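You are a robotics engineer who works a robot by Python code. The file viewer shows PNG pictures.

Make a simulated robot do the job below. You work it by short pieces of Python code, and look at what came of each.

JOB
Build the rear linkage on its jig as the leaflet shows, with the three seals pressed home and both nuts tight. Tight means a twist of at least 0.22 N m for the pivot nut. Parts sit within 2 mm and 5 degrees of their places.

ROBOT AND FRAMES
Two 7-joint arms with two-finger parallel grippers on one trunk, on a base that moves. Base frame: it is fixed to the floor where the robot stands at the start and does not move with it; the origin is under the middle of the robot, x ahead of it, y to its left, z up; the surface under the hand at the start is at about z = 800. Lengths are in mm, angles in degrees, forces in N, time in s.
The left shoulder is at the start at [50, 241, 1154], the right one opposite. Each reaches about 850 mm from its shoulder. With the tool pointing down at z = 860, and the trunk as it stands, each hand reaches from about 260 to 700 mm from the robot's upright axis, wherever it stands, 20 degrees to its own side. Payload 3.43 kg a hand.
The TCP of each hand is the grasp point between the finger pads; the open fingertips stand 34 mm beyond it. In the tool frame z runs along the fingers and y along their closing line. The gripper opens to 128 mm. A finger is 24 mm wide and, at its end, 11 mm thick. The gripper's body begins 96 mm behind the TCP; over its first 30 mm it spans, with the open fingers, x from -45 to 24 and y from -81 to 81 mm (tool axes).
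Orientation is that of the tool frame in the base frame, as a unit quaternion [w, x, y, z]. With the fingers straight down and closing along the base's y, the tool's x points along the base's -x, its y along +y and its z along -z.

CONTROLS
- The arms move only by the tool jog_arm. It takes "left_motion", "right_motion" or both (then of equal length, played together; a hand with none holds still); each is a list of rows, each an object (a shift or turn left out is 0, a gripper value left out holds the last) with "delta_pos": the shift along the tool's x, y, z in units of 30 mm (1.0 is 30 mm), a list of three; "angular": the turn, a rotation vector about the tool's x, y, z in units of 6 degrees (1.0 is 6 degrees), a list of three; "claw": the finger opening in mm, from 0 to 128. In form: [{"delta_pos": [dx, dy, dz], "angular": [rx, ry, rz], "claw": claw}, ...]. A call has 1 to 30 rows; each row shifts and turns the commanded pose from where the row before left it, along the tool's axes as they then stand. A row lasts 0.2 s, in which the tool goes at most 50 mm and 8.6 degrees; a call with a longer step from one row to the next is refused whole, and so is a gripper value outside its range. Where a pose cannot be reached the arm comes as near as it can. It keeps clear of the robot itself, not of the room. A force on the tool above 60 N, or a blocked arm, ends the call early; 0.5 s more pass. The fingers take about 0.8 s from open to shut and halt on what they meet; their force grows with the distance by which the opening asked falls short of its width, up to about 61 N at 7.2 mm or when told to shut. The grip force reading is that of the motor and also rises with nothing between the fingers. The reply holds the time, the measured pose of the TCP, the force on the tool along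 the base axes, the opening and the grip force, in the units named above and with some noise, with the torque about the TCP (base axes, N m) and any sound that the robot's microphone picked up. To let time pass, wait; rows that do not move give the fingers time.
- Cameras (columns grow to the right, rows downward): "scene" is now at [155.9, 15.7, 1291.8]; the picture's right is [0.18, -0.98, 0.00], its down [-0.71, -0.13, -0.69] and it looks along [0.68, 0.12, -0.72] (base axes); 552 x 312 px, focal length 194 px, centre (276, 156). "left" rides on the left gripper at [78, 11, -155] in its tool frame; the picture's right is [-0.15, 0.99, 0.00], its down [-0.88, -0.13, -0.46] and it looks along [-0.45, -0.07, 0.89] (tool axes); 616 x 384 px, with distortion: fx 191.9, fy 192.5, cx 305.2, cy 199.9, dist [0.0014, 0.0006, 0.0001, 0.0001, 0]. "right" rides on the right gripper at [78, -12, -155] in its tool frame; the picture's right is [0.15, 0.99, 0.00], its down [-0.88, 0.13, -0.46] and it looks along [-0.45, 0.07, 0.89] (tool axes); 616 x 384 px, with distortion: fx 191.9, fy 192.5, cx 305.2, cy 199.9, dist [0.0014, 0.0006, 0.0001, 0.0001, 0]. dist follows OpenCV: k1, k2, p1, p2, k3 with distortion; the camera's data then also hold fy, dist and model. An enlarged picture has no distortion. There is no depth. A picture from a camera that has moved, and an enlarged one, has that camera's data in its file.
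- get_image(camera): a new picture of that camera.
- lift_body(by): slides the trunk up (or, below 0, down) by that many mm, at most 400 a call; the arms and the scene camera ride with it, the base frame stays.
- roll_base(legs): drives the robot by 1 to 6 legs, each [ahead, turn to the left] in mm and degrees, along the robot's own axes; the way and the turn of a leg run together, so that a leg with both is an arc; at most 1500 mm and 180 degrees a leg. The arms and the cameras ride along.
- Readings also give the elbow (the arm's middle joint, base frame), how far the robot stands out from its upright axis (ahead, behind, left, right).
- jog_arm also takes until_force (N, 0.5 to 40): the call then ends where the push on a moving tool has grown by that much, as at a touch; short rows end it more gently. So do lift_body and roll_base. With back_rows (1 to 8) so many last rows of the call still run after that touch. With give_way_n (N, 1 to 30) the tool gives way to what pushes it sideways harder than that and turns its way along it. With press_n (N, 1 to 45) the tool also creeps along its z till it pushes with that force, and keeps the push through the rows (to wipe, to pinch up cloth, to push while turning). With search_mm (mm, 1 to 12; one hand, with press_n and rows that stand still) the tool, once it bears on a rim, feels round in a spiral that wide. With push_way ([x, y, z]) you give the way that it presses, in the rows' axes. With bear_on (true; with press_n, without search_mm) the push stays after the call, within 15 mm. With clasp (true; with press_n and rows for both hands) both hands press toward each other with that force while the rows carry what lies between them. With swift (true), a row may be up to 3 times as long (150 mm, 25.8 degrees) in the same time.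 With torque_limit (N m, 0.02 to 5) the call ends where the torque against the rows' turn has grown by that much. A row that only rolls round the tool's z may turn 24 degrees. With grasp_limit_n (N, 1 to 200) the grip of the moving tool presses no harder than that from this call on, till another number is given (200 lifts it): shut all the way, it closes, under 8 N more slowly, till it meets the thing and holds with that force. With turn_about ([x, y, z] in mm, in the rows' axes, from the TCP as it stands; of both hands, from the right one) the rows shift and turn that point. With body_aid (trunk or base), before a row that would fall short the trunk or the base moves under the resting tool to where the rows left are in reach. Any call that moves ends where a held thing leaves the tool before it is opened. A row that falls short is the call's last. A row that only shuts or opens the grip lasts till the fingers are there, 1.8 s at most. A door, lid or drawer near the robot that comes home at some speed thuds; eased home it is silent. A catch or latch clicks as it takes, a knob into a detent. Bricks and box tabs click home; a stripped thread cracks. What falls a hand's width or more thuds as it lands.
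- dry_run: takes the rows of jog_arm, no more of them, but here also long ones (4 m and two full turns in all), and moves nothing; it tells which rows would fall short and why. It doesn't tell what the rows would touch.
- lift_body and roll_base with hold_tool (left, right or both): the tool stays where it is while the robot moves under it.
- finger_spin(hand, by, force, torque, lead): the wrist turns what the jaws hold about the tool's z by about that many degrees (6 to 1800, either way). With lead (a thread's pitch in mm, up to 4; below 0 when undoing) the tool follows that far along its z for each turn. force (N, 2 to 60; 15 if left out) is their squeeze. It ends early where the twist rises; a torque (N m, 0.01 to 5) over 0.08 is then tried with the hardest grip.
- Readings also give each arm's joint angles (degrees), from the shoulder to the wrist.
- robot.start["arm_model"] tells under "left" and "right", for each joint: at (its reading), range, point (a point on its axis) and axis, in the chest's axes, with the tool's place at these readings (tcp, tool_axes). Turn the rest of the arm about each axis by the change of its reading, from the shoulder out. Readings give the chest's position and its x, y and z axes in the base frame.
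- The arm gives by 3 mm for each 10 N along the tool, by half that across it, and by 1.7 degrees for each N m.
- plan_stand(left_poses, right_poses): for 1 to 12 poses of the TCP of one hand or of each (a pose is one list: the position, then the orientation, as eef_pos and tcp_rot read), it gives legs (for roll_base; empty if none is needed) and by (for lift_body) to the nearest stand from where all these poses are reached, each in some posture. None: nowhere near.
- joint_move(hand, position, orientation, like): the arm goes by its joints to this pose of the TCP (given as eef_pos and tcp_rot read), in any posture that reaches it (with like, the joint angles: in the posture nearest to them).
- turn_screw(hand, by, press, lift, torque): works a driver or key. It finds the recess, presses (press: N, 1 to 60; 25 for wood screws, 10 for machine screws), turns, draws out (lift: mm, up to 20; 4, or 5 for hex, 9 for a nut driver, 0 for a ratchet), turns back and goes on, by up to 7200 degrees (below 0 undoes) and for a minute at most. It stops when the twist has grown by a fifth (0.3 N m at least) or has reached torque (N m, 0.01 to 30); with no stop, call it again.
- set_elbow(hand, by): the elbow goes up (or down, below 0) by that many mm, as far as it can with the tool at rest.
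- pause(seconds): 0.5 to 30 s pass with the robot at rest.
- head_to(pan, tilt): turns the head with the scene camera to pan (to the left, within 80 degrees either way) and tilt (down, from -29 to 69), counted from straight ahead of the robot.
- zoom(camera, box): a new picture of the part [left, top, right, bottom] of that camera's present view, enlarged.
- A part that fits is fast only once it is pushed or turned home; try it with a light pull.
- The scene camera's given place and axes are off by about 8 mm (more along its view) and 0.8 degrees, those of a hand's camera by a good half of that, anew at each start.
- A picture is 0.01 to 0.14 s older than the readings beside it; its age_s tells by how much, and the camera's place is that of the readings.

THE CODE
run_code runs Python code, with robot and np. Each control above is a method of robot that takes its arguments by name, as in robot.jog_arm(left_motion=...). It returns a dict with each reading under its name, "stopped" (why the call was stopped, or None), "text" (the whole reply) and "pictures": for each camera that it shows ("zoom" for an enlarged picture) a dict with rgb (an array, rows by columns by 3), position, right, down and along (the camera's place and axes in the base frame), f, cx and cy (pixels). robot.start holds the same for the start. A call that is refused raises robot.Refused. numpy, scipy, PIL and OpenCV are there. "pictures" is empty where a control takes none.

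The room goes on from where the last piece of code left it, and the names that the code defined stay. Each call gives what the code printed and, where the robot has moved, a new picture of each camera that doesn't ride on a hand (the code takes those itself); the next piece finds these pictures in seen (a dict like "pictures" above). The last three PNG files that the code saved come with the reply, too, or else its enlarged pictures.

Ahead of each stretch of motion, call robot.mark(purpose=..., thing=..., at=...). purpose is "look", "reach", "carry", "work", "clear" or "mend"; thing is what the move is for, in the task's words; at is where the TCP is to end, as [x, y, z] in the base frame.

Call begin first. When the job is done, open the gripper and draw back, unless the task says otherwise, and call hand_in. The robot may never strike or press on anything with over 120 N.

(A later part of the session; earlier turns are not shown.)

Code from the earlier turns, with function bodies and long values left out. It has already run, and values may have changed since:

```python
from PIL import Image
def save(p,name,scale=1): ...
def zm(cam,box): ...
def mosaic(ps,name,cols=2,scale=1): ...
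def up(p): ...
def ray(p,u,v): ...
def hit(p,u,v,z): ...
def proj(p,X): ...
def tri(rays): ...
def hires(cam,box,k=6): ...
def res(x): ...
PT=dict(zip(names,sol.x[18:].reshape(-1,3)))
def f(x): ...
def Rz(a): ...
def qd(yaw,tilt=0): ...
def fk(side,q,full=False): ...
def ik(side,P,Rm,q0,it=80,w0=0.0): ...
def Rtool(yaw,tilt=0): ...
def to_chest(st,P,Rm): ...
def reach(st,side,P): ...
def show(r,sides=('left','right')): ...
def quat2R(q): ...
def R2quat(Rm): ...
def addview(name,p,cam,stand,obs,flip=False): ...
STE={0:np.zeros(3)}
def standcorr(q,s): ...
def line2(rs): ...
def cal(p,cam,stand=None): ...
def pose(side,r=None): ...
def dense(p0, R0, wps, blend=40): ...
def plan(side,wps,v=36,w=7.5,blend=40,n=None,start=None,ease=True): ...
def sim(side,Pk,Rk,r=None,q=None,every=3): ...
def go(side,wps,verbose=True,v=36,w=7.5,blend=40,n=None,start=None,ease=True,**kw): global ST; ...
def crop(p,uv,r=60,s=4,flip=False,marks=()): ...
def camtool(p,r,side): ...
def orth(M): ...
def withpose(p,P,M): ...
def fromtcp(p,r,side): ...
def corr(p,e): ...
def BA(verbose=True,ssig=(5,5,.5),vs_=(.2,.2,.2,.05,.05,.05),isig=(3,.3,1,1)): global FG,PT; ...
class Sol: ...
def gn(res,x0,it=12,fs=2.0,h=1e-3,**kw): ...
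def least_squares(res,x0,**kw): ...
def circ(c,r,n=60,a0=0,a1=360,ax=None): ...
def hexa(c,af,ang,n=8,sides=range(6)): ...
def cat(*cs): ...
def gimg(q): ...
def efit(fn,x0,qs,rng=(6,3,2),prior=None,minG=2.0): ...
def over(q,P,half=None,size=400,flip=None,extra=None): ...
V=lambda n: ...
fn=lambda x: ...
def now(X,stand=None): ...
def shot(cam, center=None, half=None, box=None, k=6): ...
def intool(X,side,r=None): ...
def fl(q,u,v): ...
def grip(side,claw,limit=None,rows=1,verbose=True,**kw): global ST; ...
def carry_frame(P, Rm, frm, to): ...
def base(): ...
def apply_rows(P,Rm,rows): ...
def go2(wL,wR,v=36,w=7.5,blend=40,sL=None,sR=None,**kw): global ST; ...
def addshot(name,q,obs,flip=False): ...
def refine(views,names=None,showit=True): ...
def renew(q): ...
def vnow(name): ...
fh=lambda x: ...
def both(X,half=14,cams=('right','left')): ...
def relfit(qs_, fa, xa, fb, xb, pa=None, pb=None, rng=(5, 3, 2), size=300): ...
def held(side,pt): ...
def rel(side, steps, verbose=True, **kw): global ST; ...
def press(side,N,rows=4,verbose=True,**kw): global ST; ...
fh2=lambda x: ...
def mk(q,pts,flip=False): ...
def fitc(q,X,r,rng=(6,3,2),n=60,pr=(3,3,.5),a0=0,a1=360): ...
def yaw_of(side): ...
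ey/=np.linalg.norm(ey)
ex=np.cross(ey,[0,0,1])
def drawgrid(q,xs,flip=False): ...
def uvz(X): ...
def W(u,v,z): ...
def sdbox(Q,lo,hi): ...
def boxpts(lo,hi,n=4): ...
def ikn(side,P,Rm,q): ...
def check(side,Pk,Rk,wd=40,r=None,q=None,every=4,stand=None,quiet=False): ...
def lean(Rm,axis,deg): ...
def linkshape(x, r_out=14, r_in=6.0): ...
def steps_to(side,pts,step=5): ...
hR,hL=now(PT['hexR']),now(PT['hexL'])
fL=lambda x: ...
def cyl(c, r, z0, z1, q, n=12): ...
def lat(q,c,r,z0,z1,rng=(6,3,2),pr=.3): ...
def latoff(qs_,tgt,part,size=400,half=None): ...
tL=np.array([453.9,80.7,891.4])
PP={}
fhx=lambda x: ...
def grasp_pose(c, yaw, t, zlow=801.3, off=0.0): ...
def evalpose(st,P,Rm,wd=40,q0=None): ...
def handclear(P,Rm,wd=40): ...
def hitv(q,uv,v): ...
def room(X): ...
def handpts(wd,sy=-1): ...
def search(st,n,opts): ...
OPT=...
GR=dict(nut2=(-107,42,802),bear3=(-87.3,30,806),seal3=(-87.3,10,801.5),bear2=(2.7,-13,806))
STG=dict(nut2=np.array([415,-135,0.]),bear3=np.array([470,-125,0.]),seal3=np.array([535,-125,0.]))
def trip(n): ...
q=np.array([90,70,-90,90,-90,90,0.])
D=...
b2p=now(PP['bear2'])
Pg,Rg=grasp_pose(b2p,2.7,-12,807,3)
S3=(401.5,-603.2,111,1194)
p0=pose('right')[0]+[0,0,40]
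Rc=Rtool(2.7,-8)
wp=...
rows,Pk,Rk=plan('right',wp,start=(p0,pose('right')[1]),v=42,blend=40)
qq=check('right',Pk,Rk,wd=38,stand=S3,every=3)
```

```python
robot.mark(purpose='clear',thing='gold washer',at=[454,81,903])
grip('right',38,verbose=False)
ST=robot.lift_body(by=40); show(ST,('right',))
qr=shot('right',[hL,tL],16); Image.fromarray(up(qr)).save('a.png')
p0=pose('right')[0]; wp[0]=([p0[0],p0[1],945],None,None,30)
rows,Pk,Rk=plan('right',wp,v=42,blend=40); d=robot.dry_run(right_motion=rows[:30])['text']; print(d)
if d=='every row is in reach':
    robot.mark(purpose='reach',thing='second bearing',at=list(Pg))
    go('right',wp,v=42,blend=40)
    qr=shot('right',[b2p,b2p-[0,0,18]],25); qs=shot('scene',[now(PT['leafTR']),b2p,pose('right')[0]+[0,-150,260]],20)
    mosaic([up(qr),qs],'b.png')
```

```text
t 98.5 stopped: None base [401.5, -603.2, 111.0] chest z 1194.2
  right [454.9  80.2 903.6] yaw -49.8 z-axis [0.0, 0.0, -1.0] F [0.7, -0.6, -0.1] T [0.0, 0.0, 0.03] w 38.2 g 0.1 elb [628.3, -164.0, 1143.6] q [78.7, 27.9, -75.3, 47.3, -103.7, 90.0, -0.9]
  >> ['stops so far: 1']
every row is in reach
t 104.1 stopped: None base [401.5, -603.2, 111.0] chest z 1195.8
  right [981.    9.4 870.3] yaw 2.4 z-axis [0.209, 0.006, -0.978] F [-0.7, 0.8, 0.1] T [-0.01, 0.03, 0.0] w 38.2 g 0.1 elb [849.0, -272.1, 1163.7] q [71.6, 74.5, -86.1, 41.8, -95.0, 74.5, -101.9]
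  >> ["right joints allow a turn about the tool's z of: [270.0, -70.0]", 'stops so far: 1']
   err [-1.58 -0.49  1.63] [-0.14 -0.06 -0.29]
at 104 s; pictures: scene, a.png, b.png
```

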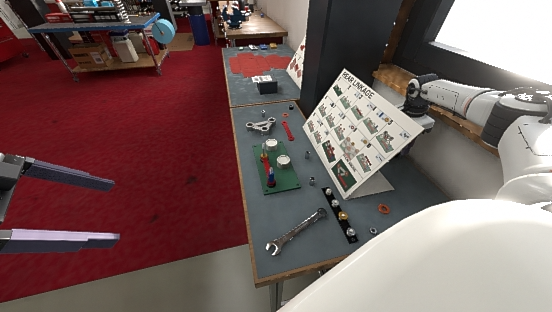

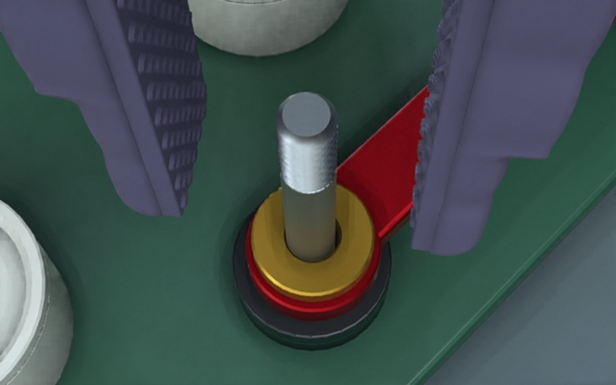

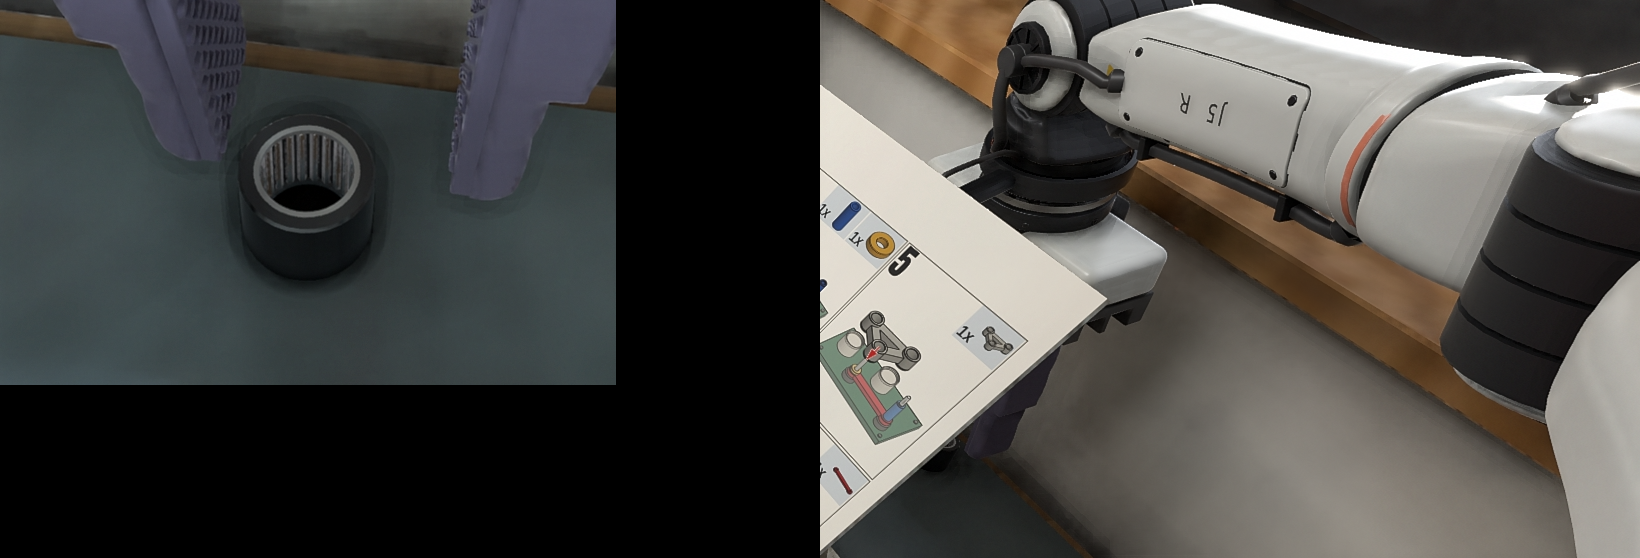

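```python
c0=hit(qr,*fl(qr,307,171),820)
def bshape(x,q,zb=800.3):
    d=q['position'][:2]-np.array(x[:2]); a=np.degrees(np.arctan2(d[1],d[0]))
    return cat(circ(x[:3],x[3],40,a+100,a+260),circ(x[:3],x[4],50),circ([x[0],x[1],zb+0.4],x[3],30,a-60,a+60))
x=efit(lambda x:bshape(x,qr),[*c0,12,9.5],[qr],rng=(6,3,2),prior=[3,3,3,.5,1]); print(x,efit.info)
mosaic([over(qr,bshape(x,qr)[0],size=500)],'a.png',1)
Pg,Rg=grasp_pose(x[:3],2.7,-12,808.5,3); print(Pg)
go('right',[(Pg+[0,0,14],Rg,None,12),(Pg,None,None,8)],blend=5)
qr=shot('right',[b2p,b2p-[0,0,18]],25); x=efit(lambda x:bshape(x,qr),x,[qr],rng=(10,3,2),prior=[3,3,3,.1,.1]); print(x,intool(x[:3],'right'))
Image.fromarray(up(qr)).save('b.png')
```

```text
[985.48  15.94 820.68  12.58   9.93] n 118 med 0.16
[986.76  16.   844.17]
t 105.3 stopped: None base [401.5, -603.2, 111.0] chest z 1195.8
  right [985.8  16.5 842. ] yaw 2.7 z-axis [0.212, 0.015, -0.977] F [0.2, 0.2, -0.8] T [0.04, 0.0, -0.01] w 38.2 g 0.0 elb [835.7, -261.2, 1152.8] q [67.7, 70.5, -85.9, 34.4, -92.2, 70.4, -105.6]
  >> ["right joints allow a turn about the tool's z of: [270.0, -60.0]", 'stops so far: 1']
   err [-0.96  0.5  -2.17] [ 0.29 -0.28  0.1 ]
[983.32  15.87 822.94  12.5   10.32] [ 6.51 -0.6  18.09]
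at 105 s; pictures: scene, a.png, b.png
```

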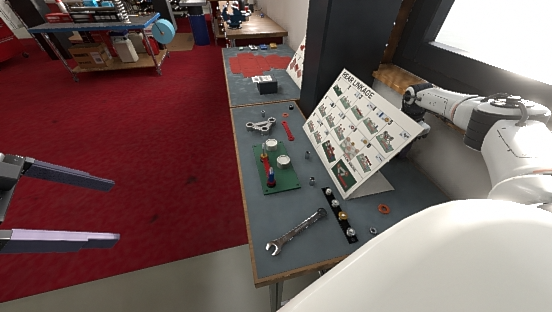

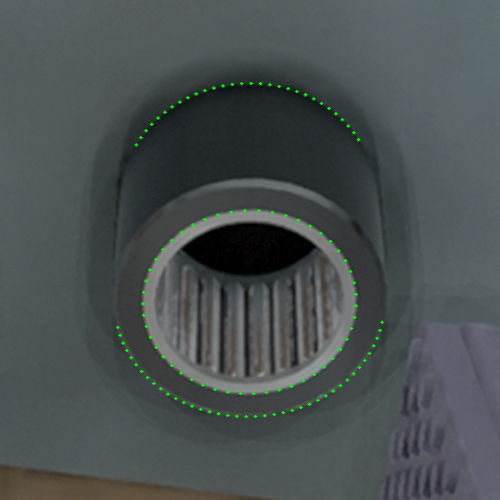

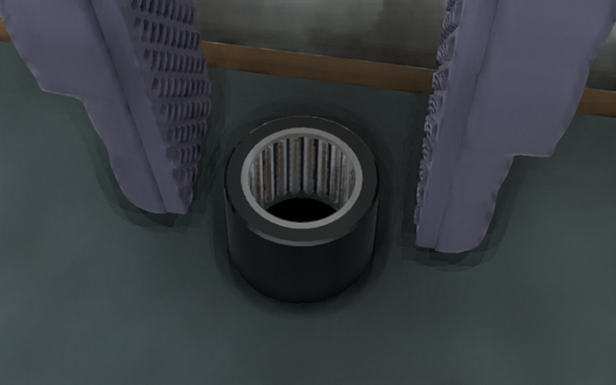

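```python
grip('right',0,25,verbose=False); print(ST['right_width'],ST['right_grasp_force'],ST['right_wrist_force'])
p0,R0_=pose('right'); SB=np.array([548,-128,0.]); Ps=np.array([SB[0]+1,SB[1],p0[2]])
wp=[(p0+[-4,-3,14],None,None,8),(W(974,-60,868),Rc,None,25),(W(970,-130,870),None),(W(966,-275,882),None),([800,-250,945],None),([660,-185,945],None),(Ps+[5,-3,50],Rtool(-10,-12.2)),(Ps+[0,0,10],None,None,20)]
rows,Pk,Rk=plan('right',wp,v=42,blend=40); qq=check('right',Pk,Rk,wd=25,quiet=True); d=robot.dry_run(right_motion=rows[:30])['text']; print(len(rows),d)
if d=='every row is in reach':
    robot.mark(purpose='carry',thing='second bearing',at=list(Ps))
    go('right',wp,v=42,blend=40)
    rel('right',[(0,0,-3)]*7,until_force=3)
    c=np.array([*SB[:2],815]); qr,ql=[shot(k,[c],22) for k in ('right','left')]; mosaic([up(qr),up(ql)],'a.png')
```

```text
24.4 24.2 [0.2, 0.0, -0.5]
  near: {('fing', 'bench'): (13.6, 0), ('body', 'sill'): (13.6, 3), ('wrist', 'sill'): (29.1, 0), ('fore', 'leaf'): (22.2, 0), ('cam', 'leaf'): (16.5, 5)}
23 every row is in reach
t 111.8 stopped: None base [401.5, -603.2, 111.0] chest z 1192.7
  right [ 548.9 -127.5  854.7] yaw -9.9 z-axis [0.204, -0.038, -0.978] F [0.1, 0.1, -0.7] T [0.02, -0.03, -0.01] w 24.4 g 23.5 elb [784.4, -224.2, 1115.8] q [64.3, 57.1, -78.3, 110.0, -107.8, 97.0, -6.8]
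  >> ["right joints allow a turn about the tool's z of: [180.0, -160.0]", 'stops so far: 1']
   err [-0.1  0.5  2.8] [-0.07  0.22  0.07]
t 113.6 stopped: stopped in row 7 (right hand): the force on the tool changed by as much as was asked; the commanded pose now lies on the row's line, as far along as the tool got base [401.5, -603.2, 111.0] chest z 1192.7
  right [ 548.4 -126.5  842.9] yaw -9.9 z-axis [0.202, -0.038, -0.979] F [0.0, -0.2, 0.8] T [0.0, -0.01, -0.04] w 24.4 g 23.5 elb [779.6, -221.5, 1113.0] q [63.1, 56.5, -78.9, 109.0, -109.0, 95.6, -6.9]
  >> ["right joints allow a turn about the tool's z of: [180.0, -160.0]", 'stops so far: 1', "stopped in row 7 (right hand): the force on the tool changed by as much as was asked; the commanded pose now lies on the row's line, as far along as the tool got"]
   moved [ -0.5   1.  -11.8]
at 114 s; pictures: scene, a.png
```

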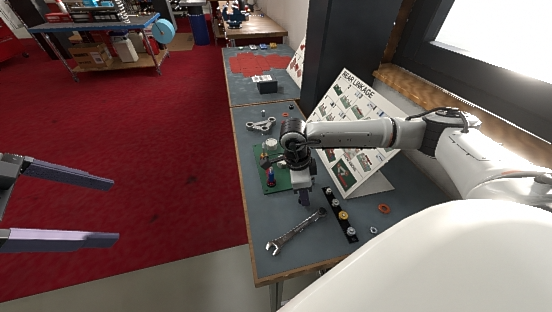

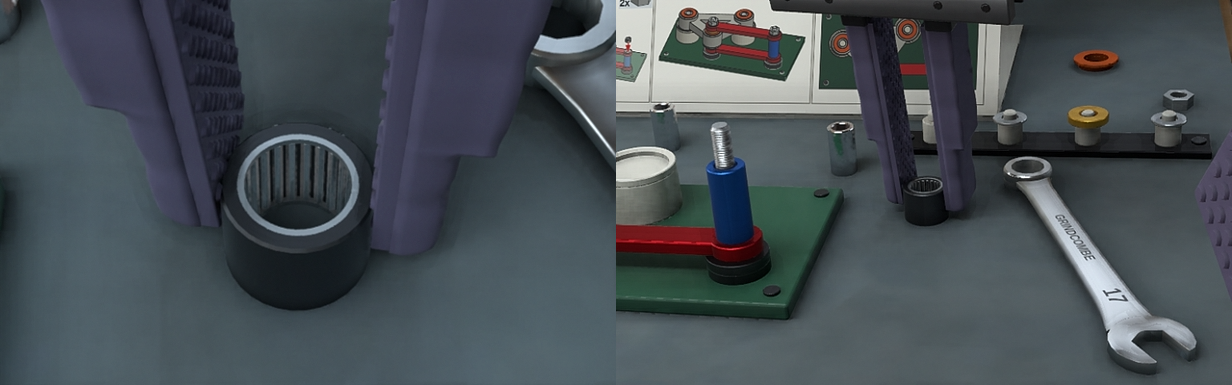

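```python
s3p=now(PP['seal3']); Pg,Rg=grasp_pose(s3p,-81,25,801.3,2); print(Pg)
p0=pose('right')[0]
wp=[(p0+[-5,0,45],None,None,25),([660,-175,945],Rtool(-15,-3),48),([800,-255,950],Rtool(-35,3)),([925,-262,925],Rtool(-82,14)),(W(922,-100,890),Rtool(-84,23)),(Pg+W(2,-10,30),Rg)]
rows,Pk,Rk=plan('right',wp,v=42,blend=40); print(len(rows)); qq=check('right',Pk,Rk,wd=48,every=3); d=robot.dry_run(right_motion=rows[:30])['text']; print(d)
check('right',[Pg+[0,0,10],Pg],[Rg]*2,wd=48,q=qq)
```

```text
[910.99  70.21 837.02]
25
   0 [ 547. -126.  855.] q [  69.   57.  -84.  110. -106.   95.   -6.] err 0.0 elbow [ 779. -219. 1128.]
   3 [ 605. -152.  918.] q [ 80.  75. -87. 122. -97.  93.  -9.] err 0.0 elbow [ 847. -272. 1177.]
   6 [ 710. -204.  947.] q [ 86. 105. -89. 132. -92.  88. -20.] err 0.0 elbow [ 915. -419. 1197.]
   9 [ 809. -253.  947.] q [ 87. 130. -91. 130. -89.  83. -31.] err 0.0 elbow [ 909. -550. 1201.]
   12 [ 865. -259.  937.] q [ 88. 138. -94. 123. -89.  76. -24.] err 0.0 elbow [ 895. -591. 1199.]
   15 [ 914. -253.  926.] q [ 89. 141. -97. 117. -90.  69. -12.] err 0.0 elbow [ 889. -605. 1195.]
   18 [ 925. -141.  904.] q [  88.  122. -101.  102.  -89.   58.   -7.] err 0.0 elbow [ 917. -511. 1194.]
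   21 [922. -21. 883.] q [ 77. 101. -98.  81. -80.  47. -10.] err 0.0 elbow [ 911. -397. 1199.]
   24 [913.  60. 867.] q [ 70.  85. -91.  60. -72.  47. -20.] err 0.0 elbow [ 880. -319. 1176.]
  near: {('fing', 'bench'): (23.0, 0), ('fing', 'leaf'): (28.0, 6), ('body', 'sill'): (25.9, 21)}
every row is in reach
   0 [911.  70. 847.] q [ 67.  81. -91.  55. -69.  45. -22.] err 0.0 elbow [ 870. -304. 1167.]
   1 [911.  70. 837.] q [ 65.  81. -91.  54. -67.  44. -23.] err 0.0 elbow [ 868. -301. 1163.]
  near: {('fing', 'bench'): (4.8, 1), ('fore', 'leaf'): (25.1, 1)}
at 114 s; pictures: scene
```

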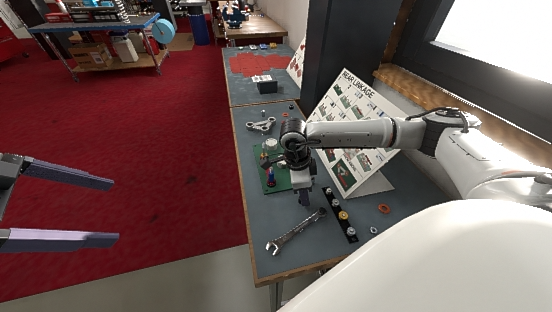

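```python
robot.mark(purpose='clear',thing='second bearing',at=list(p0+[-5,0,45]))
grip('right',38,verbose=False)
robot.mark(purpose='reach',thing='rear seal',at=list(Pg))
go('right',wp,v=42,blend=40)
qr=shot('right',[s3p],28); qf=shot('right',[now(PP['nut2']),now(PP['bear3'])],30); qa=shot('right',box=[0,0,616,300],k=2)
Image.fromarray(mk(qr,[s3p],True)).save('a.png');Image.fromarray(mk(qf,[now(PP['nut2']),now(PP['bear3'])],True)).save('b.png');Image.fromarray(up(qa)).save('c.png')
```

```text
t 119.8 stopped: None base [401.5, -603.2, 111.0] chest z 1195.1
  right [913.5  61.3 864.5] yaw -81.0 z-axis [-0.067, 0.414, -0.908] F [-0.2, 0.3, 0.2] T [0.0, 0.01, -0.01] w 48.6 g 0.1 elb [881.4, -316.8, 1181.1] q [73.6, 84.9, -96.1, 59.5, -70.6, 46.4, -19.7]
  >> ["right joints allow a turn about the tool's z of: [190.0, -150.0]", 'stops so far: 1']
   err [ 0.04  0.98 -2.52] [-0.18  0.05  0.07]
at 120 s; pictures: scene, a.png, b.png, c.png
```

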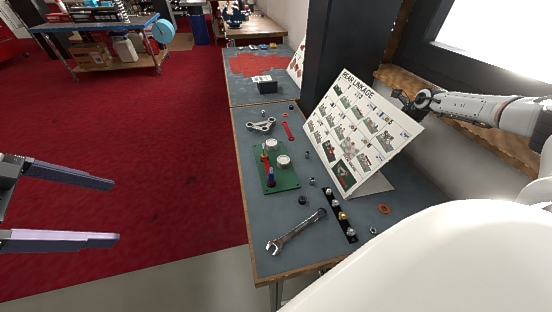

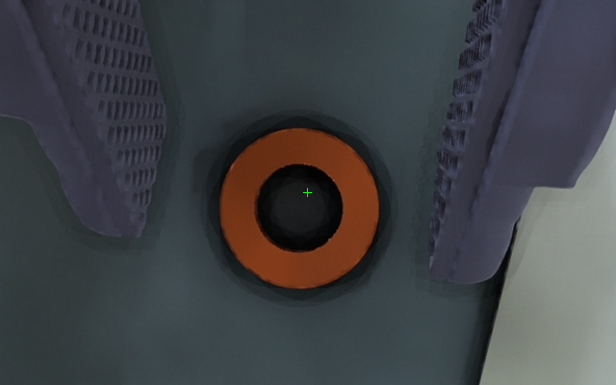

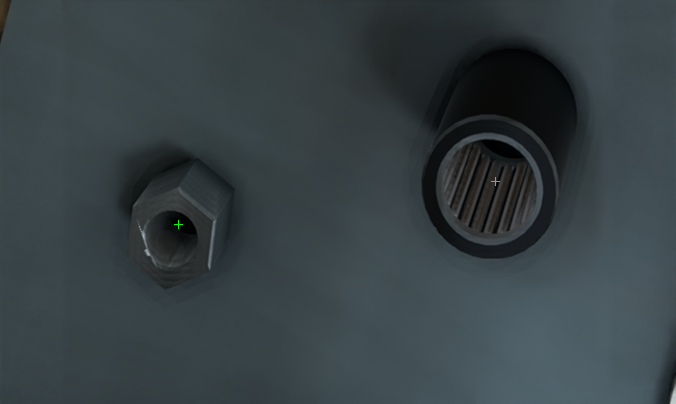

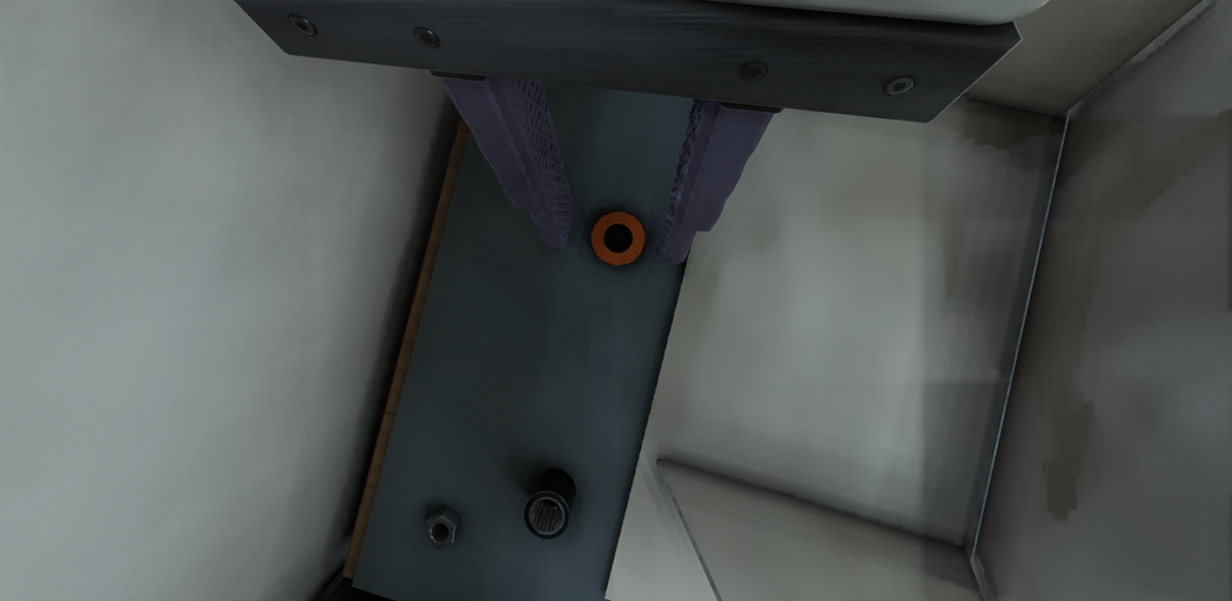

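```python
c0=hit(qr,*fl(qr,299,208),805); x=efit(lambda x:cat(circ([x[0],x[1],805],x[2]),circ([x[0],x[1],805],x[3])),[c0[0],c0[1],15.8,8.7],[qr],rng=(4,2),prior=[3,3,1,1]); print('seal',x,efit.info)
q2=vnow('R2'); S3c,e=tri([(qr['position'],(np.r_[x[:2],805]-qr['position'])/np.linalg.norm(np.r_[x[:2],805]-qr['position'])),ray(q2,*fl(q2,602,389))]); print(S3c,e)
B3,e=tri([ray(qf,*fl(qf,490,188)),ray(q2,*fl(q2,226,238))]); print('bear3',B3,e,hit(qf,*fl(qf,490,188),820.4))
c0=hit(qf,*fl(qf,172,238),808.6); y=efit(fhx,[c0[0],c0[1],17,38],[qf],rng=(4,2),prior=[2,2,.3,20]); print('nut',y,efit.info)
B3=hit(qf,*fl(qf,490,188),820.4); N2=np.r_[y[:2],808.6]
Pg,Rg=grasp_pose(x[:2],-81,25,800.3,2); print(Pg)
p=pose('right')[0]; st=steps_to('right',[Pg+[0,0,10],Pg-[0,0,6]],5)
rel('right',st+[(0,0,0.5)],until_force=3,back_rows=1)
qr=shot('right',[s3p],28); c,r=fitc(qr,np.r_[x[:2],805],15.8,rng=(8,3,2)); print(c,r,intool(c,'right')); Image.fromarray(up(qr)).save('a.png')
```

```text
seal [911.04  79.51  15.97   8.74] n 120 med 0.13
[910.91  79.75 802.06] [0.28599056279210133, 0.2859905627921068]
bear3 [904.93 238.88 814.39] [0.18843567887451995, 0.18843567887445334] [904.94 234.07 820.4 ]
nut [962.38 273.    17.01  40.15] n 48 med 0.25
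[911.95  73.73 836.02]
t 122.3 stopped: stopped in row 10 (right hand): the force on the tool changed by as much as was asked; the commanded pose now lies on the row's line, as far along as the tool got base [401.5, -603.2, 111.0] chest z 1195.0
  right [914.1  70.7 835.7] yaw -81.0 z-axis [-0.067, 0.414, -0.908] F [-0.6, -1.0, 0.8] T [-0.06, -0.02, -0.06] w 48.6 g 0.1 elb [868.8, -296.9, 1166.6] q [69.0, 79.8, -96.5, 52.5, -64.7, 43.2, -24.3]
  >> ["right joints allow a turn about the tool's z of: [200.0, -150.0]", 'stops so far: 1', "stopped in row 10 (right hand): the force on the tool changed by as much as was asked; the commanded pose now lies on the row's line, as far along as the tool got"]
   moved [  0.6   9.4 -28.8]
[911.22  78.67 805.  ] 15.663121943471937 [-5.34 -1.54 31.36]
at 122 s; pictures: scene, a.png
```

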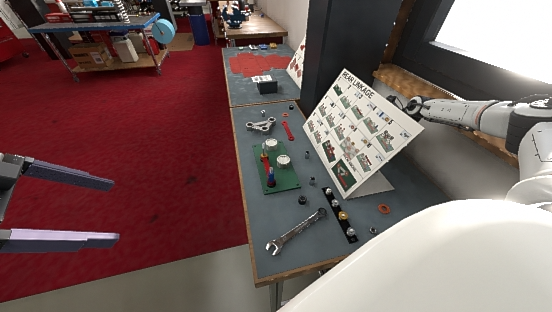

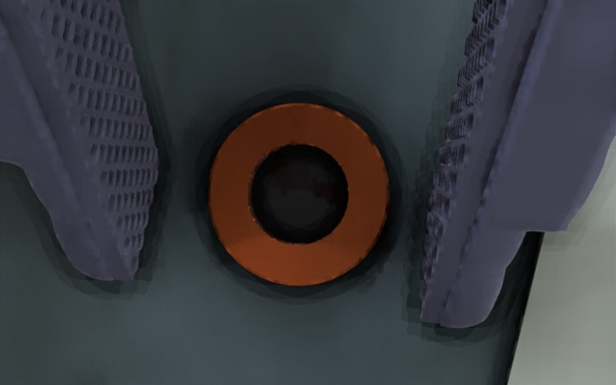

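```python
s2p=now(PT['seal2']); ql=shot('left',[s2p],10); print(s2p)
ql2=shot('left',[now(PT['seal'])],10)
x=efit(lambda x:cat(circ(x[:3],x[3]),circ(x[:3],x[4])),[*PT['seal2'],15.8,8.7],[V(v) for v in ('R1','R2','S1','S2','S3')],rng=(4,2),prior=[2,2,2,1,1]); print(x,efit.info)
mosaic([over(ql,circ(s2p,15.9,16)[0],half=35,size=600)[::-1,::-1],over(V('S3'),cat(circ(x[:3],x[3]),circ(x[:3],x[4]))[0],size=600,extra=circ(np.r_[x[:2],800.5],x[4])[0]),over(V('R0'),circ(PT['seal'],15.9,16)[0],size=600)[::-1,::-1]],'a.png',3)
```

```text
[ 792.39 -203.93  807.04]
[ 791.34 -203.47  805.95   15.98    8.75] n 600 med 0.32
at 122 s; pictures: a.png
```

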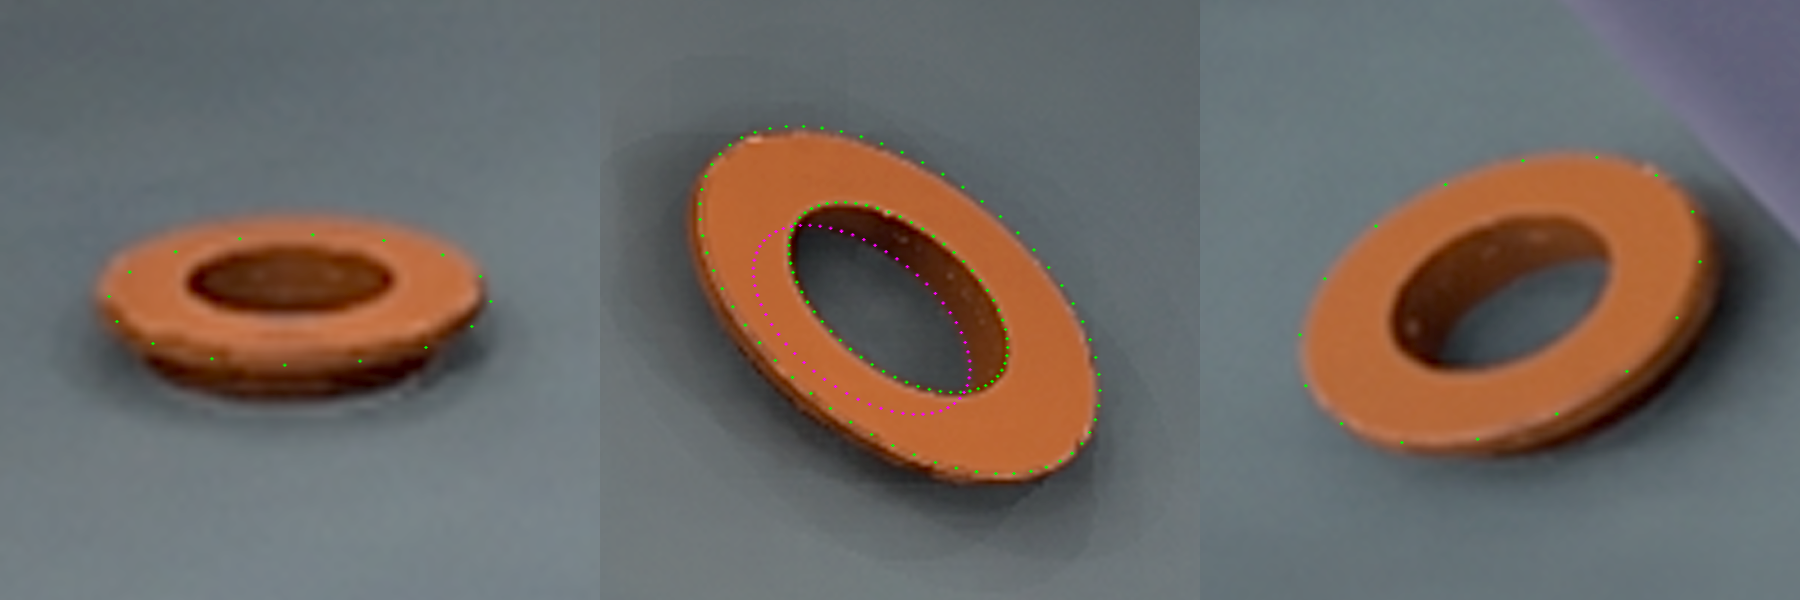

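```python
rel('right',[(-1.6,2.8,0.3)],verbose=False)
grip('right',0,20,verbose=False); print(ST['right_width'],ST['right_grasp_force'],ST['right_wrist_force'],pose('right')[0])
p0,Rg=pose('right'); zs_seal=p0[2]
SS=np.array([482,-135,0.]); Rs=Rtool(-81,24.8); Ps=grasp_pose(SS,-81,24.8,800.3,2)[0]; Ps[2]=p0[2]
robot.mark(purpose='carry',thing='rear seal',at=list(Ps))
go('right',[(p0+W(2,-10,30),None,None,15)])
qr=shot('right',[held('right',[-8,0,31])],28); Image.fromarray(up(qr)).save('a.png')
wp=[(W(922,-100,890),Rtool(-84,23)),([925,-262,925],Rtool(-82,14)),([800,-258,955],Rtool(-45,0)),([665,-180,950],Rtool(-50,0)),([560,-125,930],Rtool(-70,10)),(Ps+[3,0,45],Rs),(Ps+[0,0,9],None,None,20)]
rows,Pk,Rk=plan('right',wp,v=42,blend=40); qq=check('right',Pk,Rk,wd=32,every=3); d=robot.dry_run(right_motion=rows[:30])['text']; print(len(rows),d)
```

```text
30.8 17.7 [0.6, -0.7, 0.3] [911.5  74.7 836.3]
t 125.7 stopped: None base [401.5, -603.2, 111.0] chest z 1195.0
  right [914.   63.3 865.2] yaw -81.0 z-axis [-0.067, 0.414, -0.908] F [0.6, 0.2, -0.4] T [0.0, 0.03, 0.02] w 30.8 g 17.0 elb [876.9, -313.9, 1177.3] q [72.8, 84.2, -94.9, 58.1, -70.5, 46.8, -20.3]
  >> ["right joints allow a turn about the tool's z of: [190.0, -150.0]", 'stops so far: 1']
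   err [ 0.03 -1.51 -1.1 ] [ 0.  0. -0.]
   0 [916.  43. 869.] q [ 71.  88. -93.  64. -73.  46. -17.] err 0.0 elbow [ 890. -334. 1184.]
   3 [925. -76. 893.] q [ 66. 111. -91.  92. -79.  44.  -7.] err 0.0 elbow [ 919. -440. 1231.]
   6 [ 925. -197.  914.] q [ 63. 129. -93. 109. -77.  46. -11.] err 0.0 elbow [ 906. -531. 1276.]
   9 [ 889. -261.  934.] q [ 60. 138. -89. 121. -77.  52. -19.] err 0.0 elbow [ 886. -567. 1306.]
   12 [ 820. -257.  950.] q [ 59. 132. -79. 130. -82.  65. -20.] err 0.0 elbow [ 898. -535. 1298.]
   15 [ 723. -214.  952.] q [ 74. 110. -79. 133. -89.  83.   3.] err 0.0 elbow [ 919. -439. 1223.]
   18 [ 619. -156.  941.] q [ 84.  87. -88. 129. -95.  84.  32.] err 0.0 elbow [ 885. -324. 1192.]
   21 [ 522. -133.  905.] q [  78.   70.  -92.  132. -118.   78.   72.] err 0.0 elbow [ 832. -254. 1169.]
   24 [ 483. -141.  852.] q [  65.   60.  -92.  131. -140.   80.   90.] err 0.0 elbow [ 794. -231. 1122.]
   25 [ 483. -141.  845.] q [  64.   59.  -91.  130. -141.   80.   90.] err 0.0 elbow [ 794. -232. 1116.]
  near: {('body', 'sill'): (25.7, 2), ('fing', 'bench'): (13.0, 25)}
26 every row is in reach
at 126 s; pictures: scene, a.png
```

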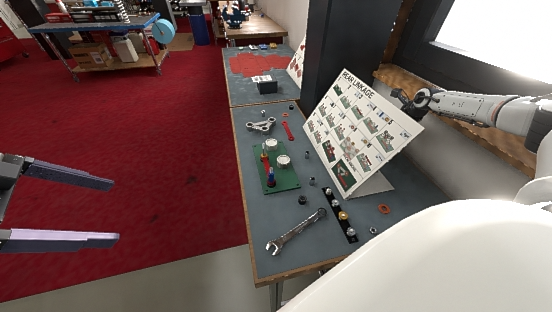

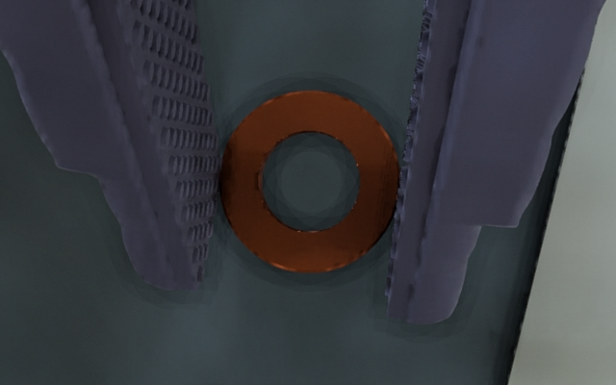

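```python
go('right',wp,v=42,blend=40)
rel('right',[(0,0,-3)]*7,until_force=3)
c=np.array([*SS[:2],805]); qr,ql=[shot(k,[c],22) for k in ('right','left')]; mosaic([up(qr),up(ql)],'a.png')
```

```text
t 131.3 stopped: None base [401.5, -603.2, 111.0] chest z 1192.2
  right [ 482.7 -136.8  844.7] yaw -81.2 z-axis [-0.065, 0.419, -0.906] F [-0.4, -0.2, 0.4] T [0.05, -0.02, -0.02] w 30.8 g 17.5 elb [795.1, -252.3, 1072.9] q [47.2, 58.4, -72.8, 130.7, -144.2, 85.2, 83.0]
  >> ["right joints allow a turn about the tool's z of: [120.0, -290.0]", 'stops so far: 1']
   err [-0.2   3.86 -0.6 ] [ 0.27  0.08 -0.18]
t 132.8 stopped: stopped in row 5 (right hand): the force on the tool changed by as much as was asked; the commanded pose now lies on the row's line, as far along as the tool got base [401.5, -603.2, 111.0] chest z 1192.2
  right [ 482.5 -138.4  835.9] yaw -81.2 z-axis [-0.065, 0.419, -0.906] F [0.1, -0.5, 0.6] T [-0.04, -0.01, -0.06] w 30.8 g 17.4 elb [795.8, -252.8, 1068.7] q [46.3, 58.0, -73.3, 129.7, -145.4, 84.3, 83.0]
  >> ["right joints allow a turn about the tool's z of: [120.0, -290.0]", 'stops so far: 1', "stopped in row 5 (right hand): the force on the tool changed by as much as was asked; the commanded pose now lies on the row's line, as far along as the tool got"]
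   moved [-0.2 -1.6 -8.8]
at 133 s; pictures: scene, a.png
```

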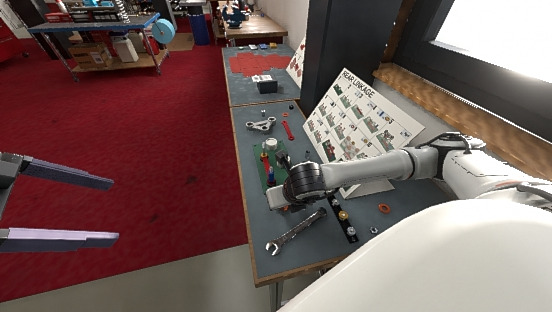

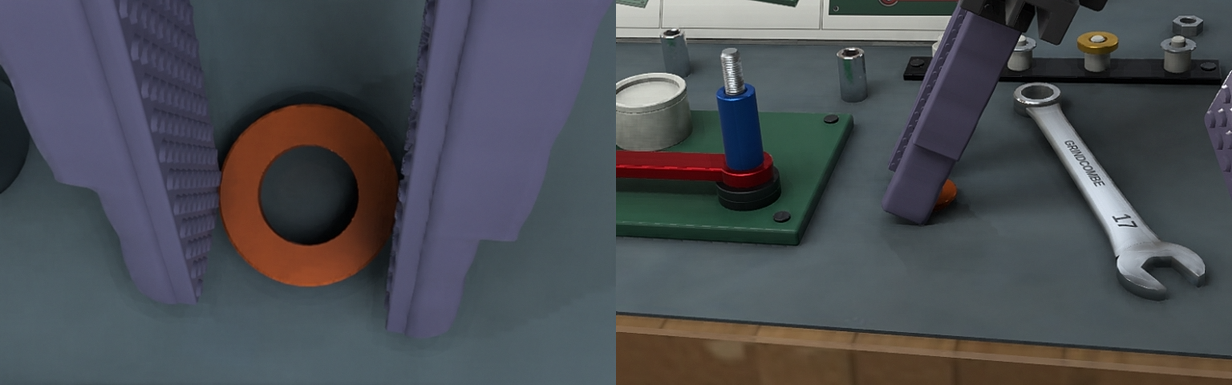

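```python
Q3=[-90]
def ikn(side,P,Rm,q):
    for k in range(4):
        q=np.array(q); q[2]+=0.3*(Q3[0]-q[2]); q,e=ik(side,P,Rm,q)
    return q,e
D=(600,-603,125,1194)
def nut_trip(c,yaw=-107,t=42):
    Pg,Rg=grasp_pose(c,yaw,t,800.3,0); vg=Pg@ey; Rc=Rtool(-87.3,t)
    return Pg,Rg,[(W(922,vg-90,1128),Rc),(W(924,vg-60,910),Rc),(Pg+W(-12,-18,32),Rg)]
Pn,Rn,dn=nut_trip(N2)
start=(np.array([690,30,1130.]),Rtool(-87.3,40))
Pb,Rb_=grasp_pose(B3,-87.3,28,808,2); db=[(W(918,Pb@ey-70,1128),Rb_),(W(918,Pb@ey-30,950),None),(Pb+W(2,-10,30),Rb_)]
Pst,Rst=grasp_pose([405,-135,0],-95,42,800.3,0)
for q3 in (-75,-100):
    Q3[0]=q3; print('q3',q3)
    rows,Pk,Rk=plan('right',dn+[(Pn,Rn)],start=start,v=42); qq=check('right',Pk,Rk,wd=36,stand=D,q=np.array([110,90,-90,130,-100,80,40.]),every=4)
    rows,Pk,Rk=plan('right',dn[::-1]+[([720,60,1128],None),([520,-40,1060],Rst),(Pst+[0,0,60],None),(Pst,None)],start=(Pn,Rn),v=42); qq=check('right',Pk,Rk,wd=18,stand=D,q=qq,every=4)
    rows,Pk,Rk=plan('right',[(Pst+[0,0,60],None),([520,-40,1060],None),([720,60,1128],Rb_)]+db+[(Pb,Rb_)],start=(Pst,Rst),v=42); qq=check('right',Pk,Rk,wd=40,stand=D,q=qq,every=8)
Q3[0]=-85
```

```text
q3 -75
   0 [ 707.   40. 1130.] q [ 105.   82.  -82.  121. -115.   93.   66.] err 0.0 elbow [ 984. -201. 1212.]
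   4 [ 843.  123. 1129.] q [  97.   95.  -76.  102. -112.   78.   38.] err 0.0 elbow [1027. -251. 1198.]
   8 [ 915.  179. 1041.] q [  83.   97.  -80.   87. -108.   55.   28.] err 0.0 elbow [1032. -258. 1199.]
   12 [924. 209. 899.] q [  58.   87.  -78.   74. -115.   34.   42.] err 0.0 elbow [1002. -219. 1177.]
   16 [958. 259. 833.] q [  55.   68.  -75.   43. -117.   33.   47.] err 0.0 elbow [ 932. -170. 1119.]
  near: {('body', 'leaf'): (29.1, 9), ('body', 'sill'): (22.4, 13), ('wrist', 'leaf'): (25.2, 14), ('fore', 'leaf'): (29.5, 14), ('fing', 'bench'): (3.0, 16), ('fing', 'col'): (26.8, 16), ('body', 'wall'): (28.9, 16)}
   0 [952. 250. 850.] q [  55.   72.  -75.   52. -121.   36.   52.] err 0.0 elbow [ 950. -179. 1133.]
   4 [916. 192. 948.] q [  59.   93.  -73.   81. -109.   38.   34.] err 0.0 elbow [1020. -241. 1197.]
   8 [ 911.  168. 1110.] q [  84.   96.  -68.   88. -107.   68.   25.] err 0.0 elbow [1030. -257. 1203.]
   12 [ 773.   89. 1128.] q [  95.   90.  -74.  113. -116.   84.   52.] err 0.0 elbow [1012. -231. 1201.]
   16 [ 630.   15. 1097.] q [  92.   68.  -76.  124. -123.  101.   83.] err 0.0 elbow [ 920. -153. 1204.]
   20 [ 501.  -58. 1032.] q [  83.   38.  -79.  117. -132.  115.  107.] err 0.0 elbow [ 767. -114. 1166.]
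   24 [ 417. -136.  913.] q [  69.   18.  -88.  105. -146.  115.  118.] err 0.0 elbow [ 668. -150. 1088.]
   27 [ 404. -149.  833.] q [  53.   13.  -83.   96. -164.  111.  113.] err 0.0 elbow [ 668. -192. 1013.]
  near: {('fing', 'bench'): (3.0, 27), ('body', 'sill'): (22.9, 1), ('wrist', 'leaf'): (28.6, 1), ('body', 'leaf'): (29.2, 5)}
   0 [ 404. -149.  854.] q [  54.   13.  -80.   98. -164.  114.  110.] err 0.0 elbow [ 667. -191. 1015.]
   8 [ 576.  -12. 1079.] q [  87.   55.  -73.  120. -123.  109.   91.] err 0.0 elbow [ 857. -126. 1191.]
   16 [ 865.  133. 1128.] q [ 101.   86.  -75.   84. -106.   91.   27.] err 0.0 elbow [ 999. -216. 1206.]
   24 [906. 222. 857.] q [ 62.  73. -76.  51. -93.  47.  12.] err 0.0 elbow [ 950. -176. 1146.]
   25 [905. 226. 843.] q [ 60.  70. -76.  47. -92.  46.  10.] err 0.0 elbow [ 940. -171. 1137.]
  near: {('fing', 'bench'): (11.3, 25), ('fing', 'leaf'): (29.5, 14), ('body', 'leaf'): (23.7, 22), ('fing', 'rib'): (29.4, 24), ('body', 'rib'): (25.7, 25)}
q3 -100
   0 [ 707.   40. 1130.] q [ 116.   82.  -94.  121. -114.   92.   66.] err 0.0 elbow [ 986. -203. 1220.]
   4 [ 843.  123. 1129.] q [ 122.   95.  -99.  102. -113.   80.   37.] err 0.0 elbow [1025. -247. 1189.]
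   8 [ 915.  179. 1041.] q [ 111.   97. -105.   87. -110.   58.   26.] err 0.0 elbow [1031. -257. 1183.]
   12 [924. 209. 899.] q [  82.   87. -105.   74. -114.   32.   44.] err 0.0 elbow [1000. -217. 1184.]
   16 [958. 259. 833.] q [  68.   68. -100.   43. -108.   28.   50.] err 0.0 elbow [ 927. -162. 1140.]
  near: {('body', 'leaf'): (29.1, 9), ('body', 'sill'): (22.4, 13), ('wrist', 'leaf'): (25.2, 14), ('fore', 'leaf'): (29.5, 14), ('fing', 'bench'): (3.0, 16), ('fing', 'col'): (26.8, 16), ('body', 'wall'): (28.9, 16)}
   0 [952. 250. 850.] q [  71.   72. -101.   52. -115.   32.   57.] err 0.0 elbow [ 945. -171. 1153.]
   4 [916. 192. 948.] q [  84.   93.  -97.   81. -110.   39.   33.] err 0.0 elbow [1021. -242. 1191.]
   8 [ 911.  168. 1110.] q [ 113.   96.  -94.   88. -110.   70.   24.] err 0.0 elbow [1028. -253. 1189.]
   12 [ 773.   89. 1128.] q [ 121.   90. -100.  113. -116.   84.   52.] err 0.0 elbow [1012. -231. 1201.]
   16 [ 630.   15. 1097.] q [ 114.   68. -101.  124. -119.   94.   88.] err 0.0 elbow [ 927. -161. 1245.]
   20 [ 501.  -58. 1032.] q [ 102.   38. -101.  117. -120.  102.  116.] err 0.0 elbow [ 769. -117. 1244.]
   24 [ 417. -136.  913.] q [  84.   16. -103.  105. -131.  105.  130.] err 0.0 elbow [ 652. -138. 1158.]
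   27 [ 404. -149.  833.] q [  72.   12. -104.   96. -142.  102.  130.] err 0.0 elbow [ 639. -160. 1094.]
  near: {('fing', 'bench'): (3.0, 27), ('body', 'sill'): (22.9, 1), ('wrist', 'leaf'): (28.6, 1), ('body', 'leaf'): (29.2, 5)}
   0 [ 404. -149.  854.] q [  73.   13. -102.   98. -141.  105.  129.] err 0.0 elbow [ 641. -157. 1100.]
   8 [ 576.  -12. 1079.] q [ 109.   56.  -98.  120. -115.   98.   98.] err 0.0 elbow [ 867. -135. 1252.]
   16 [ 865.  133. 1128.] q [ 124.   86. -100.   84. -104.   90.   27.] err 0.0 elbow [1001. -219. 1213.]
   24 [906. 222. 857.] q [  77.   73. -102.   51.  -83.   42.   12.] err 0.0 elbow [ 946. -170. 1166.]
   25 [905. 226. 843.] q [  75.   71. -101.   47.  -81.   41.    9.] err 0.0 elbow [ 936. -164. 1158.]
  near: {('fing', 'bench'): (11.3, 25), ('fing', 'leaf'): (29.5, 14), ('body', 'leaf'): (23.7, 22), ('fing', 'rib'): (29.4, 24), ('body', 'rib'): (25.7, 25)}
at 133 s; pictures: none, as the robot has not moved
```

```python
Pt,Rt=carry_frame(start[0],start[1],D,base()); print(Pt)
p0,R0_=pose('right')
wp=[(p0+[0,0,50],None,None,22),(Pt,Rt,34)]
rows,Pk,Rk=plan('right',wp,v=42); qq=check('right',Pk,Rk,wd=46,quiet=True); d=robot.dry_run(right_motion=rows[:30])['text']; print(len(rows),d)
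robot.mark(purpose='clear',thing='rear seal',at=list(p0+[0,0,50]))
grip('right',46,verbose=False)
if d=='every row is in reach':
    robot.mark(purpose='reach',thing='corner nut',at=list(Pn))
    go('right',wp,v=42)
    ST=robot.roll_base(legs=[[0,69],[-203,0],[0,-55]]); show(ST); print(ST['stands out'])
```

```text
[ 641.96  -10.78 1130.  ]
  near: {('fing', 'bench'): (13.8, 0)}
12 every row is in reach
t 136.5 stopped: None base [401.5, -603.2, 111.0] chest z 1193.9
  right [ 640.3  -10.7 1130. ] yaw -101.0 z-axis [0.123, 0.628, -0.768] F [0.9, -0.3, -0.3] T [-0.02, 0.0, 0.01] w 34.2 g 0.0 elb [852.7, -275.3, 1182.0] q [74.2, 76.0, -47.7, 121.5, -118.6, 102.3, 65.6]
  >> ["right joints allow a turn about the tool's z of: [110.0, -240.0]", 'stops so far: 1']
   err [-1.66  0.08  0.  ] [-0.22 -0.01  0.24]
t 143.6 stopped: None base [601.3, -600.0, 126.4] chest z 1192.9
  left [ 213.9 -300.7 1038.6] yaw 38.2 z-axis [0.45, 0.356, -0.819] F [0.1, -0.5, 0.5] T [0.0, -0.04, -0.01] w 128.0 g 0.0 elb [72.8, -676.9, 1164.0] q [79.5, 51.9, -69.0, 101.0, 108.5, -76.8, -40.6]
  right [ 677.2   36.5 1130. ] yaw -86.4 z-axis [-0.034, 0.641, -0.766] F [-0.4, 0.3, -0.7] T [0.0, 0.0, 0.01] w 34.2 g 0.0 elb [952.2, -166.9, 1182.2] q [74.1, 75.5, -47.7, 121.4, -119.1, 102.8, 66.1]
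  >> ['stops so far: 1']
[552.0, 280.0, 544.0, 606.0]
at 144 s; pictures: scene
```

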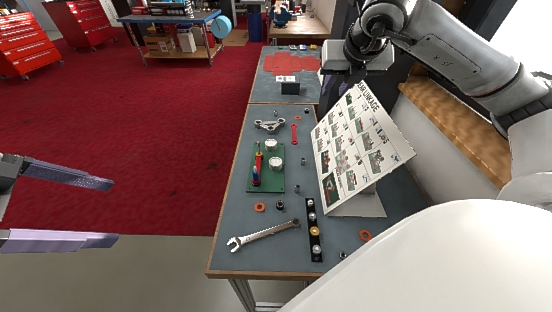

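```python
STAND=4; STE[4]=STE[3].copy()
def ikn(side,P,Rm,q):
    q=np.array(q)
    if Q3[0] is not None:
        for k in range(3): q[2]+=0.3*(Q3[0]-q[2]); q,e=ik(side,P,Rm,q)
    return ik(side,P,Rm,q)
Q3[0]=None
wp=dn
rows,Pk,Rk=plan('right',wp+[(Pn,Rn)],v=30); qq=check('right',Pk,Rk,wd=36,every=2); print(robot.dry_run(right_motion=rows[:30])['text'])
qa=shot('right',box=[0,0,616,300],k=2); Image.fromarray(mk(qa,[N2,B3,now(PT['leafTL']),now(PT['lk1']),now(PT['lk2']),now(PT['bear'])],True)).save('a.png')
```

```text
0 [ 690.   43. 1130.] q [  73.   78.  -47.  121. -119.  101.   64.] err 0.0 elbow [ 962. -174. 1183.]
   2 [ 740.   71. 1129.] q [  71.   87.  -47.  117. -116.   91.   57.] err 0.0 elbow [ 997. -207. 1196.]
   4 [ 791.   99. 1129.] q [  69.   94.  -48.  111. -112.   82.   49.] err 0.0 elbow [1019. -234. 1208.]
   6 [ 842.  127. 1129.] q [  68.   98.  -50.  103. -109.   75.   40.] err 0.0 elbow [1030. -251. 1216.]
   8 [ 892.  155. 1127.] q [  68.  100.  -52.   93. -105.   69.   30.] err 0.0 elbow [1034. -258. 1218.]
   10 [ 915.  174. 1083.] q [  65.  101.  -59.   89. -104.   59.   27.] err 0.0 elbow [1035. -260. 1220.]
   12 [ 915.  181. 1026.] q [  62.  100.  -66.   88. -105.   49.   31.] err 0.0 elbow [1033. -256. 1217.]
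   14 [915. 189. 968.] q [  59.   97.  -72.   85. -108.   40.   34.] err 0.0 elbow [1026. -243. 1209.]
   16 [919. 201. 913.] q [  55.   92.  -77.   79. -109.   31.   36.] err 0.0 elbow [1013. -225. 1192.]
   18 [939. 229. 877.] q [  55.   83.  -77.   68. -122.   37.   55.] err 0.0 elbow [ 983. -194. 1163.]
   20 [955. 255. 842.] q [  54.   73.  -77.   52. -120.   34.   54.] err 0.0 elbow [ 949. -171. 1133.]
   21 [958. 259. 833.] q [  54.   71.  -77.   48. -118.   33.   51.] err 0.0 elbow [ 941. -167. 1127.]
  near: {('body', 'leaf'): (29.2, 13), ('body', 'sill'): (22.5, 18), ('wrist', 'leaf'): (28.2, 18), ('fing', 'bench'): (3.0, 21), ('fing', 'col'): (26.8, 21), ('body', 'wall'): (28.9, 21)}
every row is in reach
at 144 s; pictures: scene, a.png
```

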